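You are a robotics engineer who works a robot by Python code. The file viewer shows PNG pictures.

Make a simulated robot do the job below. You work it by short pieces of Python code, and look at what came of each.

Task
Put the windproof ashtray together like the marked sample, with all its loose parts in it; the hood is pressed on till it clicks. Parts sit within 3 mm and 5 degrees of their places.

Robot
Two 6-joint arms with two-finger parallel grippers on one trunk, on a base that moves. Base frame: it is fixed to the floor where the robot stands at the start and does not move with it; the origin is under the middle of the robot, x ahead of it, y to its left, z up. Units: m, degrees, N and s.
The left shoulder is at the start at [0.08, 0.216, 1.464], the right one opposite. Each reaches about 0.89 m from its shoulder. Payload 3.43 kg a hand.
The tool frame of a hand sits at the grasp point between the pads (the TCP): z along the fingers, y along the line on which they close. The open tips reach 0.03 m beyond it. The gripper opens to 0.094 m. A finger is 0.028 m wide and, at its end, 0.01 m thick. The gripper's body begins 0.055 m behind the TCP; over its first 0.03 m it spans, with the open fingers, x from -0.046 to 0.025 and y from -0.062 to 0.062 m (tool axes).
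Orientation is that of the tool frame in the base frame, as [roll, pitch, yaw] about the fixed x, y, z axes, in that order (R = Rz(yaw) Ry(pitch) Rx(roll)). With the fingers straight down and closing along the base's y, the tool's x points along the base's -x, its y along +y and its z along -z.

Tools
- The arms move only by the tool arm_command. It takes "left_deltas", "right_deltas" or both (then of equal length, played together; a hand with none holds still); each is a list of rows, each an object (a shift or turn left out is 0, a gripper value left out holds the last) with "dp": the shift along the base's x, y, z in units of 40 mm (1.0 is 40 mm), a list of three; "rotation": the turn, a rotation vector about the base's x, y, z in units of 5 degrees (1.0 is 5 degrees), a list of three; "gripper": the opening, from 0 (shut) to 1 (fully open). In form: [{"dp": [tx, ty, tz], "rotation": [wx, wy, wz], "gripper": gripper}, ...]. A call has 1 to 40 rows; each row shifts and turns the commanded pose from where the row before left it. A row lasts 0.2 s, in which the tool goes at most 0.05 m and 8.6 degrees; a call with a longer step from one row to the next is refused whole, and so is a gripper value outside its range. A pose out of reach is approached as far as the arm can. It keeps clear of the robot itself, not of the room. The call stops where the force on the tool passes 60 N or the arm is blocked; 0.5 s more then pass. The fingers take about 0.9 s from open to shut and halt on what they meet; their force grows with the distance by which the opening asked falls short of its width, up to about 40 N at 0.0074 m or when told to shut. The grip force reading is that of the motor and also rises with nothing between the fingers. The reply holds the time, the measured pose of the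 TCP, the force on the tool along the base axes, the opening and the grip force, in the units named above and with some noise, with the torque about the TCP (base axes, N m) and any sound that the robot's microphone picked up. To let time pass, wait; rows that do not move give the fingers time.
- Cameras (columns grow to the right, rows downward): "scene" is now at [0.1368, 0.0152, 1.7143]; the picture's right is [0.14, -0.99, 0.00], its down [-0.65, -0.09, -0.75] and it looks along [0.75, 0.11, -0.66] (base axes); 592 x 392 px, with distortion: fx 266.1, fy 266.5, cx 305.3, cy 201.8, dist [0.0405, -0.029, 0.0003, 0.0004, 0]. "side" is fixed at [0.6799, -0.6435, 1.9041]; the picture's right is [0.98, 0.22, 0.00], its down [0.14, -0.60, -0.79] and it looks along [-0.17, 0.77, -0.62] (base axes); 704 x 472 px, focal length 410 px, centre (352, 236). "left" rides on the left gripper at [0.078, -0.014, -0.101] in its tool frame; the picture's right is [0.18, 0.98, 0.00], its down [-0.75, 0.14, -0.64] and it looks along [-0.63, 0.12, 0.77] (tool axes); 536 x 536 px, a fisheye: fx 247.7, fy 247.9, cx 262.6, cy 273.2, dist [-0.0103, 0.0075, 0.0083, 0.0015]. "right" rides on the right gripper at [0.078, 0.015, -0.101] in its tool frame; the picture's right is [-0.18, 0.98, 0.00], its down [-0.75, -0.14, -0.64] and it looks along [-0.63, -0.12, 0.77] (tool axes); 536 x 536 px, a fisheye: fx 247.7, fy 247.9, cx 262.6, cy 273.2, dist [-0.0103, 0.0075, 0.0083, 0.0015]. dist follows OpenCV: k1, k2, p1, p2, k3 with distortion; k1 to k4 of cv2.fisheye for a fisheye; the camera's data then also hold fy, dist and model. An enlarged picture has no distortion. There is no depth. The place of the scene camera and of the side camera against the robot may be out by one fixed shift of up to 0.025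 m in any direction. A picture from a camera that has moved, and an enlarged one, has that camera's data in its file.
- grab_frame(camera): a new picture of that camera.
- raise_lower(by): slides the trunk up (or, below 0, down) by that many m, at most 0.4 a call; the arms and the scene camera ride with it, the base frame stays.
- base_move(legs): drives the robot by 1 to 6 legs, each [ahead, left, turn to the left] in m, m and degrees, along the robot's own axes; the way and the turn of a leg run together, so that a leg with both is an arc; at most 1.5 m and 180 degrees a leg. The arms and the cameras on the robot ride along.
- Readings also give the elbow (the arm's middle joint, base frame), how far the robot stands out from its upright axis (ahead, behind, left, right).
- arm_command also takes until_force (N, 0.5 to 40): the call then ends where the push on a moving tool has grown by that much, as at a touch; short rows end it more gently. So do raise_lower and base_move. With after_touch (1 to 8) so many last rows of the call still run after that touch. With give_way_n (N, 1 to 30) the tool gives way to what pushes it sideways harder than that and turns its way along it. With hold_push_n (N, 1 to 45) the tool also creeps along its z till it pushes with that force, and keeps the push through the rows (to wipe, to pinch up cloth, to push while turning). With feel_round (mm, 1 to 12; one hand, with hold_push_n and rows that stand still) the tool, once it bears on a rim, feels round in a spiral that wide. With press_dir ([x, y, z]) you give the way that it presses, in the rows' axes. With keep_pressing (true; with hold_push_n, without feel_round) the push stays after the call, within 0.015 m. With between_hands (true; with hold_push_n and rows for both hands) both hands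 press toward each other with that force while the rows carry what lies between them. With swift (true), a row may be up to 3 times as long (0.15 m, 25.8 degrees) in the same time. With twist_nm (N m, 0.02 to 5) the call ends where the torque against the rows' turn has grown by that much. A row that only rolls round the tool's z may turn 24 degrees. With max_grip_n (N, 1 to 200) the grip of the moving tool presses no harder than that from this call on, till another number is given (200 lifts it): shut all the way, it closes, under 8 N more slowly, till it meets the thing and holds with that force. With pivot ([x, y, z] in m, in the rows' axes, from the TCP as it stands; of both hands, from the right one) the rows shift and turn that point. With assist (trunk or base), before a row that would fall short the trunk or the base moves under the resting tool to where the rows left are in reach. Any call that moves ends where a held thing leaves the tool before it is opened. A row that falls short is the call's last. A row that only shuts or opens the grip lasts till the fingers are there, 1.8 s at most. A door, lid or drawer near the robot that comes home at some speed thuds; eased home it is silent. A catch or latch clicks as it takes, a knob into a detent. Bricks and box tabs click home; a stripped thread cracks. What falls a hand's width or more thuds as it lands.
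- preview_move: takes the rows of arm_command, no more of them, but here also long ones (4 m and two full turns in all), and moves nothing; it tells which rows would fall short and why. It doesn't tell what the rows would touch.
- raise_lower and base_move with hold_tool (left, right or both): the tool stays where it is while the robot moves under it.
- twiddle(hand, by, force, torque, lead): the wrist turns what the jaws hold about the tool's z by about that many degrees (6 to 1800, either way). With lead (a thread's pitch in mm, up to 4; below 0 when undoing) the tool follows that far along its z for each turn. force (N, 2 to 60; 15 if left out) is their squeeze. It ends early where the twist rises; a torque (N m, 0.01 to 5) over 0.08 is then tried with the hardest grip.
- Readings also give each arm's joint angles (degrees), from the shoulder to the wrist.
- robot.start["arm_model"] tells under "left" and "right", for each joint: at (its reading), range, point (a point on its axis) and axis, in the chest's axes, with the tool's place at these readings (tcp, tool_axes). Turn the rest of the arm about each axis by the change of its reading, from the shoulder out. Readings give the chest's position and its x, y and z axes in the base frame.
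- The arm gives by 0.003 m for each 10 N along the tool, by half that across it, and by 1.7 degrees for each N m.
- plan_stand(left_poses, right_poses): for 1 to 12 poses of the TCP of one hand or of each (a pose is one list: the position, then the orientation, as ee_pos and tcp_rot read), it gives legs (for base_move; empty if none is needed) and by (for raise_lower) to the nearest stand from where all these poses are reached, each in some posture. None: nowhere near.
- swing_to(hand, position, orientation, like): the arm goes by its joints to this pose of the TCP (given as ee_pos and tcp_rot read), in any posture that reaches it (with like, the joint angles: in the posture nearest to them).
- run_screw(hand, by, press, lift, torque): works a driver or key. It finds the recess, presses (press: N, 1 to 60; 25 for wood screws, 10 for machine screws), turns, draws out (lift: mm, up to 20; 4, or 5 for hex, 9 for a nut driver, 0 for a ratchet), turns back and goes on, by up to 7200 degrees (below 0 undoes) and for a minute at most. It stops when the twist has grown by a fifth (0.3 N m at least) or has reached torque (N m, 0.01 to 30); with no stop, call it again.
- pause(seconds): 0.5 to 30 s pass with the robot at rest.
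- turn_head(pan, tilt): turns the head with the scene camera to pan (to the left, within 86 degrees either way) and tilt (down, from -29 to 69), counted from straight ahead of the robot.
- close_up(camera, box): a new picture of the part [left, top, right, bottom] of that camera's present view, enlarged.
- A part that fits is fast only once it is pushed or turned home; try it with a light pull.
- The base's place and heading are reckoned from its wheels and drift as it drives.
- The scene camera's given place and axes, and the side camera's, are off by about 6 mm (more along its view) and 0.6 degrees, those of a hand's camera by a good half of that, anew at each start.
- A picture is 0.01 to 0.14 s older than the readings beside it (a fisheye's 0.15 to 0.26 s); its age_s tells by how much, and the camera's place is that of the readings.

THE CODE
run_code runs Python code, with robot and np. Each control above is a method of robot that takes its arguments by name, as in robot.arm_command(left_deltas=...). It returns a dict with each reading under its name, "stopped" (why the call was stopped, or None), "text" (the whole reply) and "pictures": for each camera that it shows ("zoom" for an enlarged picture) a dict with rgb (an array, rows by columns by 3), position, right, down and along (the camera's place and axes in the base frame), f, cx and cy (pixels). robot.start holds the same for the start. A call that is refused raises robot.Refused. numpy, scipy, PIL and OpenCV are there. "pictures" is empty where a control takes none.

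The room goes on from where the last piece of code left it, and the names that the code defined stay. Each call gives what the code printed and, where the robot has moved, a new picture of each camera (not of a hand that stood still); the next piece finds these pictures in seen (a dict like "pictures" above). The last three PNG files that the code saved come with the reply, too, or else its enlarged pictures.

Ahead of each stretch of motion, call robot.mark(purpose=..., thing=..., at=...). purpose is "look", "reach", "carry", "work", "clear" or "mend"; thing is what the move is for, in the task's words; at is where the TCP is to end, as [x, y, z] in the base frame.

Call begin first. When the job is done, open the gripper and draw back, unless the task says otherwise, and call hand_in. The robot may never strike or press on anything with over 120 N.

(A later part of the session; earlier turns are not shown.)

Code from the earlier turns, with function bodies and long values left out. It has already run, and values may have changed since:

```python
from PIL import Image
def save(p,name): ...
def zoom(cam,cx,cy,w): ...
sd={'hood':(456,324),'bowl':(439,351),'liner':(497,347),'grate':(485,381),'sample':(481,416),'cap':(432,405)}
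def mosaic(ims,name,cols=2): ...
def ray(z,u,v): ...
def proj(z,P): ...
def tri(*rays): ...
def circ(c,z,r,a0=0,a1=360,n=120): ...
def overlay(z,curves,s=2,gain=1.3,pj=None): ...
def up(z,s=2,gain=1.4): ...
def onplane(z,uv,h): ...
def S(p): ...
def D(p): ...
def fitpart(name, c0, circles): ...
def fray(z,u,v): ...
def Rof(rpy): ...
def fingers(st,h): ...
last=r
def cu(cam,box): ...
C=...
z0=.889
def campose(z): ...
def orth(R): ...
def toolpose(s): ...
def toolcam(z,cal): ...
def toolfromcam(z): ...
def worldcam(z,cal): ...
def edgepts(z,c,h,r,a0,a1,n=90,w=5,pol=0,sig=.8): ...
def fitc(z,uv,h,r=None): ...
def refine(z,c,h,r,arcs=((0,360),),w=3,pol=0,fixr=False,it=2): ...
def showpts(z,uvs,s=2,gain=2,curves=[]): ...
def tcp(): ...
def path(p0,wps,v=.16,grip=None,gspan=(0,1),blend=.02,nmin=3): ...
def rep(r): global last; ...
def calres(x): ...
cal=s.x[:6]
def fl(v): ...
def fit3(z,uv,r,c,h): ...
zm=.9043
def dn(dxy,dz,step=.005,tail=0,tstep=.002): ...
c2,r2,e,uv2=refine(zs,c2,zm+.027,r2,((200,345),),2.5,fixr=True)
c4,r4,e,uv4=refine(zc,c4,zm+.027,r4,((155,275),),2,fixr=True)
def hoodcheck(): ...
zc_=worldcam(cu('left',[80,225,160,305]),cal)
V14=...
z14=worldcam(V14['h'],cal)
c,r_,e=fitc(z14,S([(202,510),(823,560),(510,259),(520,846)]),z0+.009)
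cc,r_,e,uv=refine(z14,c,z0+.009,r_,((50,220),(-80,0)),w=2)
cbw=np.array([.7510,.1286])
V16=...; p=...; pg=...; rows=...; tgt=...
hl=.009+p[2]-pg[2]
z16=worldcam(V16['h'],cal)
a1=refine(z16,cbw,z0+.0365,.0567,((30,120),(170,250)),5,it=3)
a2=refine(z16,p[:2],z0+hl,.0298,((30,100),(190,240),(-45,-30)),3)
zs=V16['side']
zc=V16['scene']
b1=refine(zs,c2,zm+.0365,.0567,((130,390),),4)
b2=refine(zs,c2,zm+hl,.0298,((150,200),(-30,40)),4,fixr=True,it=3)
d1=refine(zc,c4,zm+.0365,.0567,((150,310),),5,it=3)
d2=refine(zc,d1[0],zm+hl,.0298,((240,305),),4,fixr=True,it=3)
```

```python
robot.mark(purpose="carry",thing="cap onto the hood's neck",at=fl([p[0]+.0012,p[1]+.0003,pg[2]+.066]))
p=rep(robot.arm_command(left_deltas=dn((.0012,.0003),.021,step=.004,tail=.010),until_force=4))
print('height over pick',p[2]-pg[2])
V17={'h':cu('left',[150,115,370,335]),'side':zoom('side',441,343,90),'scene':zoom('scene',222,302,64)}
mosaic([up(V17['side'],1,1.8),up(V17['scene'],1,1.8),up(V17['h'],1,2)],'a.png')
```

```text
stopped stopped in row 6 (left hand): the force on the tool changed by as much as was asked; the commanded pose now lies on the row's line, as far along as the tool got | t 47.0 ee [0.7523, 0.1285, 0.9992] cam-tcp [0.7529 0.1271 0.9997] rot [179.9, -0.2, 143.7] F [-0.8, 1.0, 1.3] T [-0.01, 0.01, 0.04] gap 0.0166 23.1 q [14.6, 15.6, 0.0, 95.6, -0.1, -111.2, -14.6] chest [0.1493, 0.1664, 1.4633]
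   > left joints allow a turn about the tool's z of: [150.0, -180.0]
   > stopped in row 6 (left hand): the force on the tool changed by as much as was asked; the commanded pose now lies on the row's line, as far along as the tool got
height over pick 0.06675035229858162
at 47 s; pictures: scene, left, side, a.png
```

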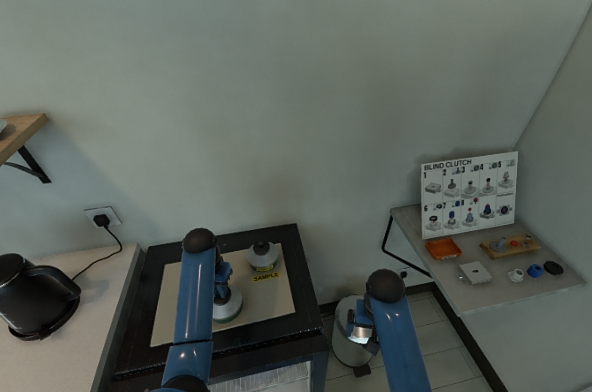

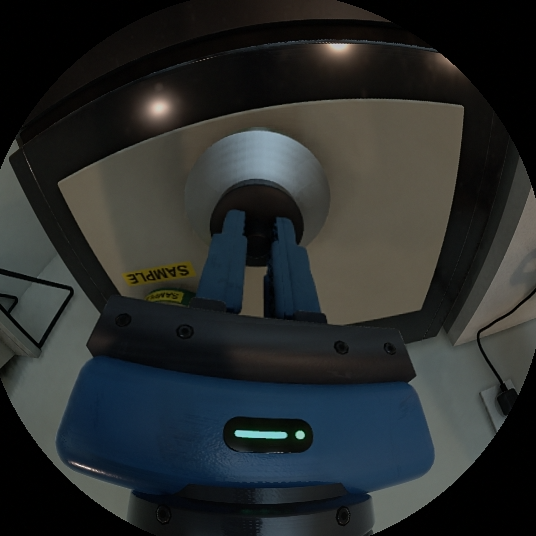

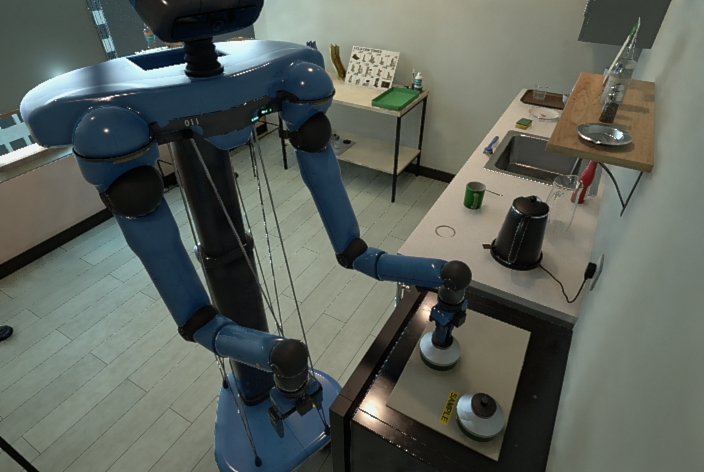

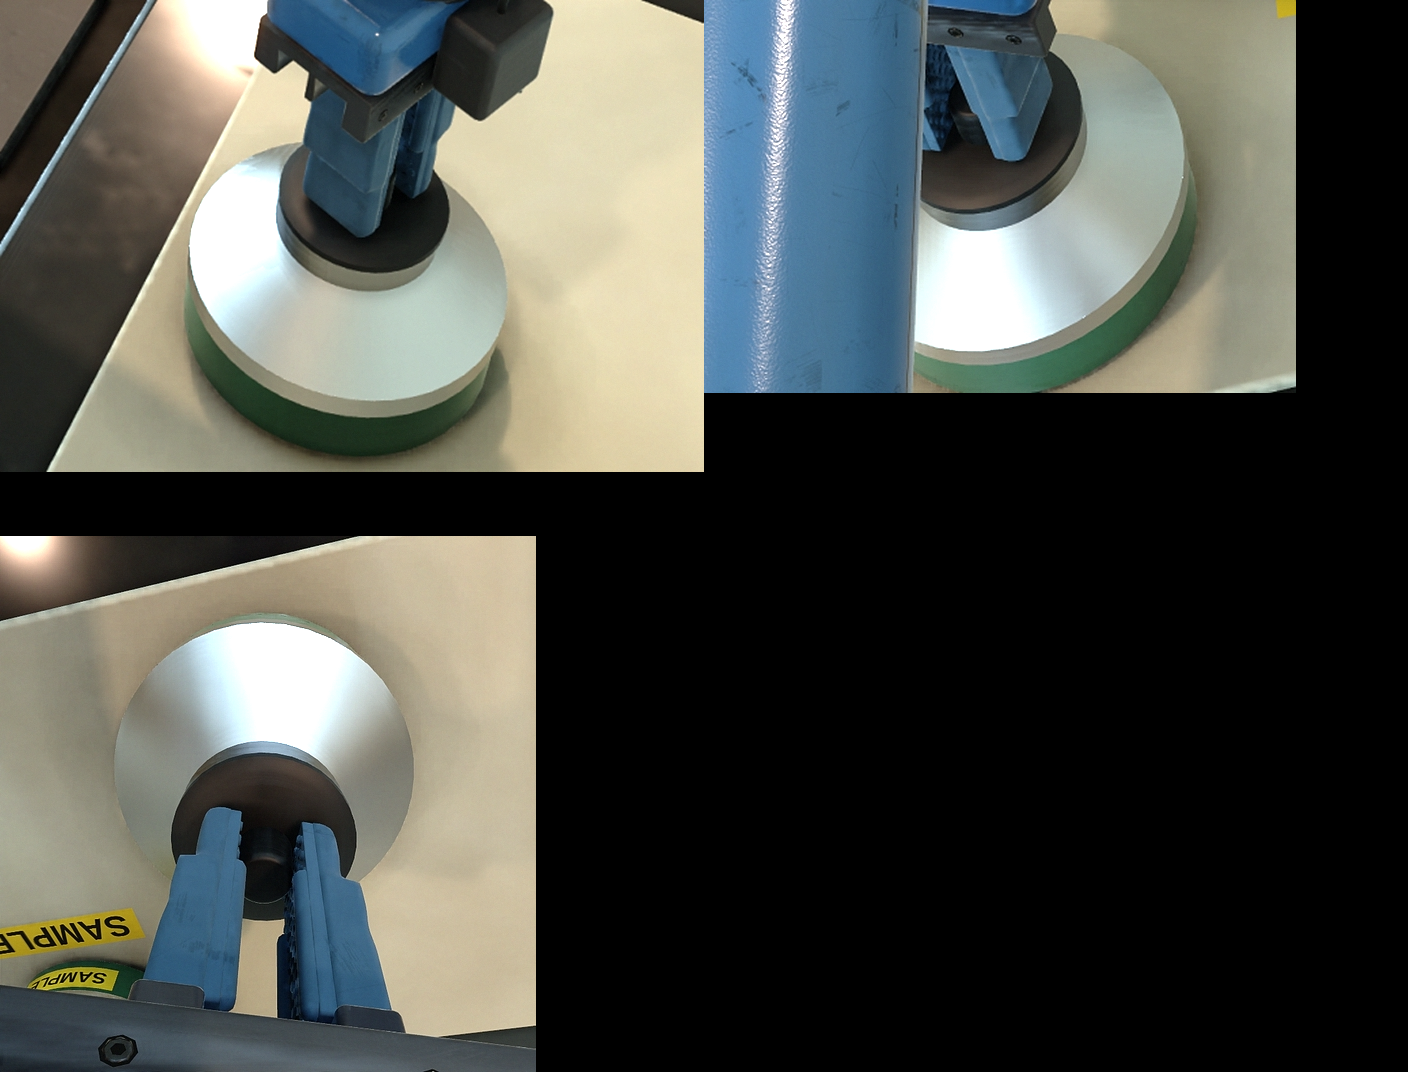

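```python
tgt=[.72,.29,1.05]
rows=path(p,[[p[0],p[1],1.05],tgt],v=.18,blend=.02,grip=1.0,gspan=(.2,1))
ax=-np.array([.593,.805,0])
for rw,w in zip(rows,[.5,3,5,4,2.5,1]): rw['rotation']=[float(x) for x in ax*w/5]
pv=robot.preview_move(left_deltas=rows)['text'];print(pv)
if 'every row' in pv:
    robot.mark(purpose="clear",thing="assembled ashtray",at=tgt)
    p=rep(robot.arm_command(left_deltas=[{'gripper':.45}]+rows))
    F1=zoom('side',441,343,90);F2=zoom('scene',222,302,70);F3=zoom('side',*sd['sample'],90);F4=zoom('scene',262,258,70)
    ims=[]
    for nm,zs,zc,cs,cc_ in (('mine',F1,F2,c2,np.array([.7609,.1197])),('sample',F3,F4,np.array([.8725,-.0586]),np.array([.870,-.055]))):
        for z,c in ((zs,cs),(zc,cc_)):
            k=refine(z,c,zm+.0365,.0567,((120,330),),9,it=4)
            f=refine(z,k[0],zm+.001,.0555,((200,320),) if z is zs else ((125,225),),3,fixr=True)
            t=refine(z,k[0],zm+.0755,.0298,((-20,190),) if z is zs else ((-100,90),),4)
            print(nm,'hood-foot',k[0]-f[0],'cap-hood',t[0]-k[0],'r',round(k[1],4),round(t[1],4),'at',k[0])
            ims.append(showpts(z,[k[3],f[3],t[3]],1,1.8))
    mosaic(ims,'a.png')
```

```text
every row is in reach
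stopped None | t 49.8 ee [0.7192, 0.2918, 1.0494] cam-tcp [0.7193 0.2913 1.0496] rot [179.9, 16.0, 143.6] F [-0.2, 0.5, 0.0] T [-0.03, 0.05, 0.0] gap 0.094 0.0 q [42.0, 1.7, 0.0, 121.8, 11.4, -111.0, -36.8] chest [0.1494, 0.1666, 1.4633]
   > left joints allow a turn about the tool's z of: [130.0, -200.0]
mine hood-foot [-0.0001 -0.0001] cap-hood [ 0.0006 -0.0001] r 0.0568 0.0297 at [0.7649 0.1173]
mine hood-foot [-0.0008  0.0005] cap-hood [ 0. -0.] r 0.0565 0.0294 at [0.7609 0.1196]
sample hood-foot [-0.0002 -0.0001] cap-hood [-0.0001 -0.0001] r 0.0568 0.0298 at [ 0.8722 -0.0589]
sample hood-foot [ 0.0009 -0.0011] cap-hood [-0.0006 -0.0001] r 0.0568 0.0295 at [ 0.873  -0.0524]
at 50 s; pictures: scene, left, side, a.png
```

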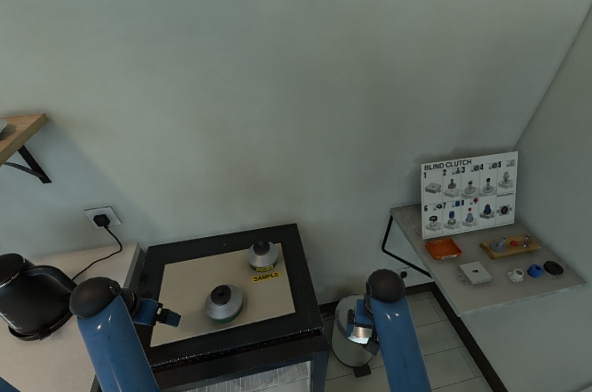

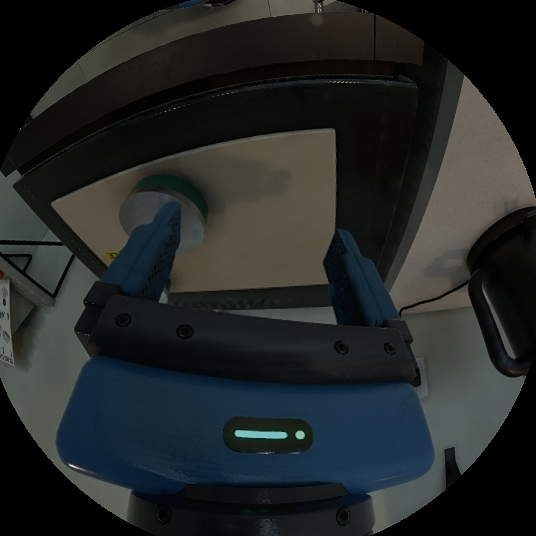

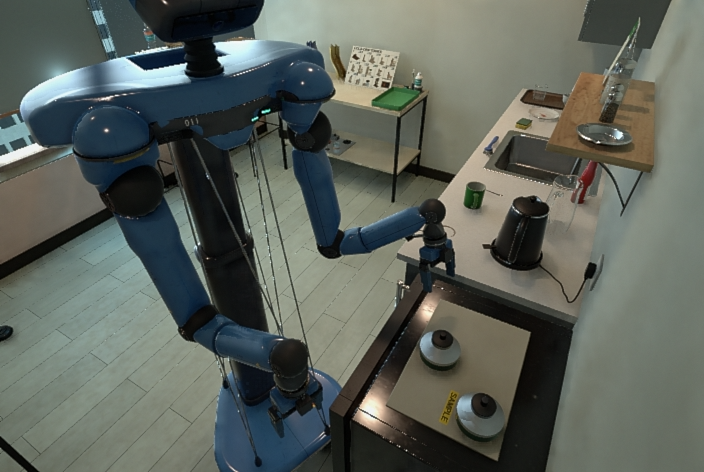

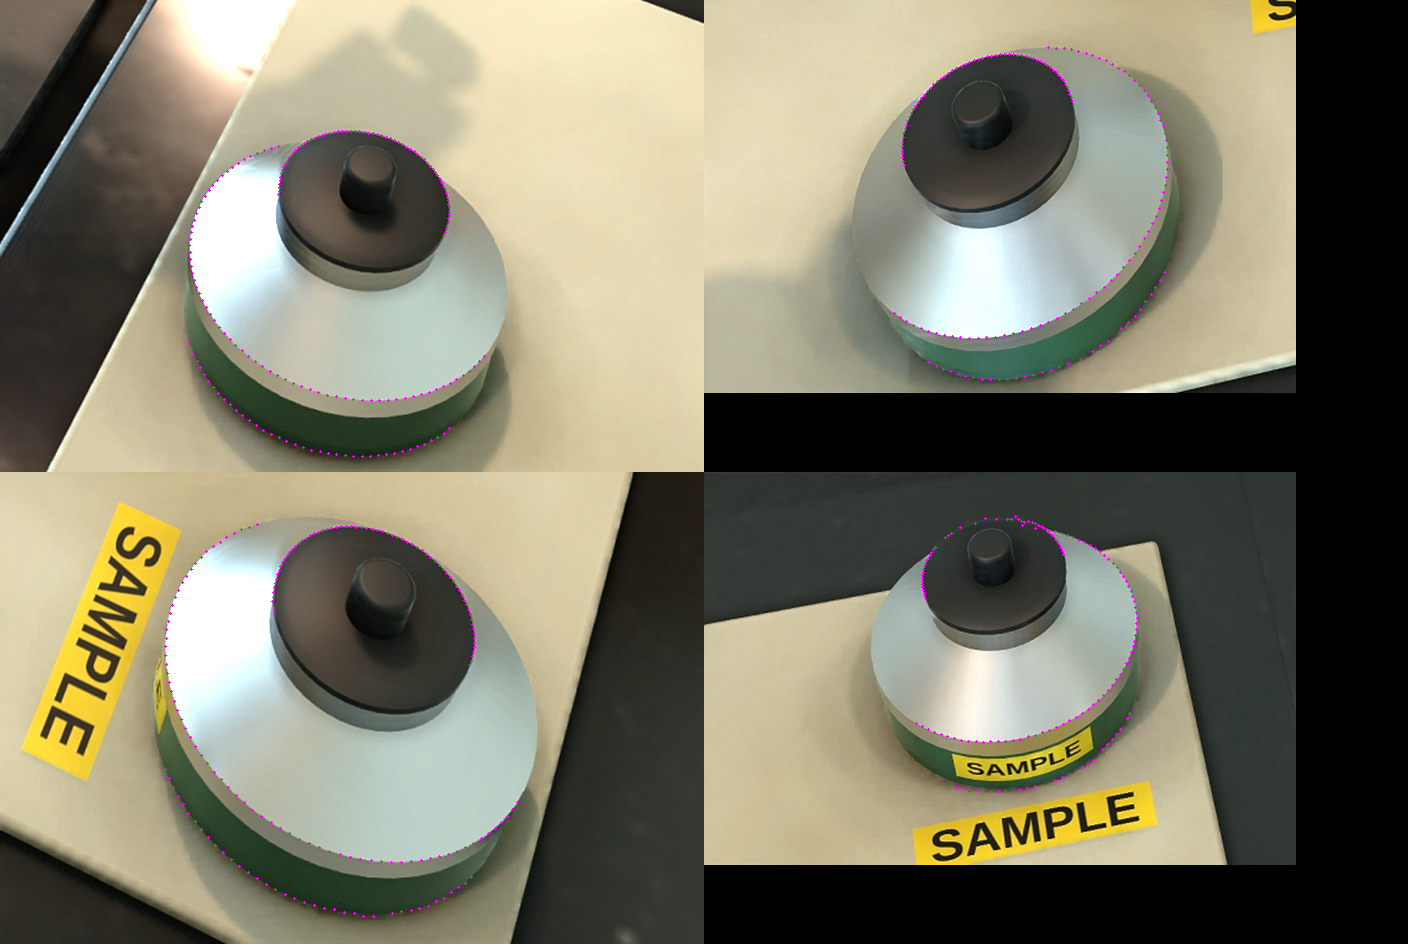

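Request:
hand_in()

```text
Handed in.
```

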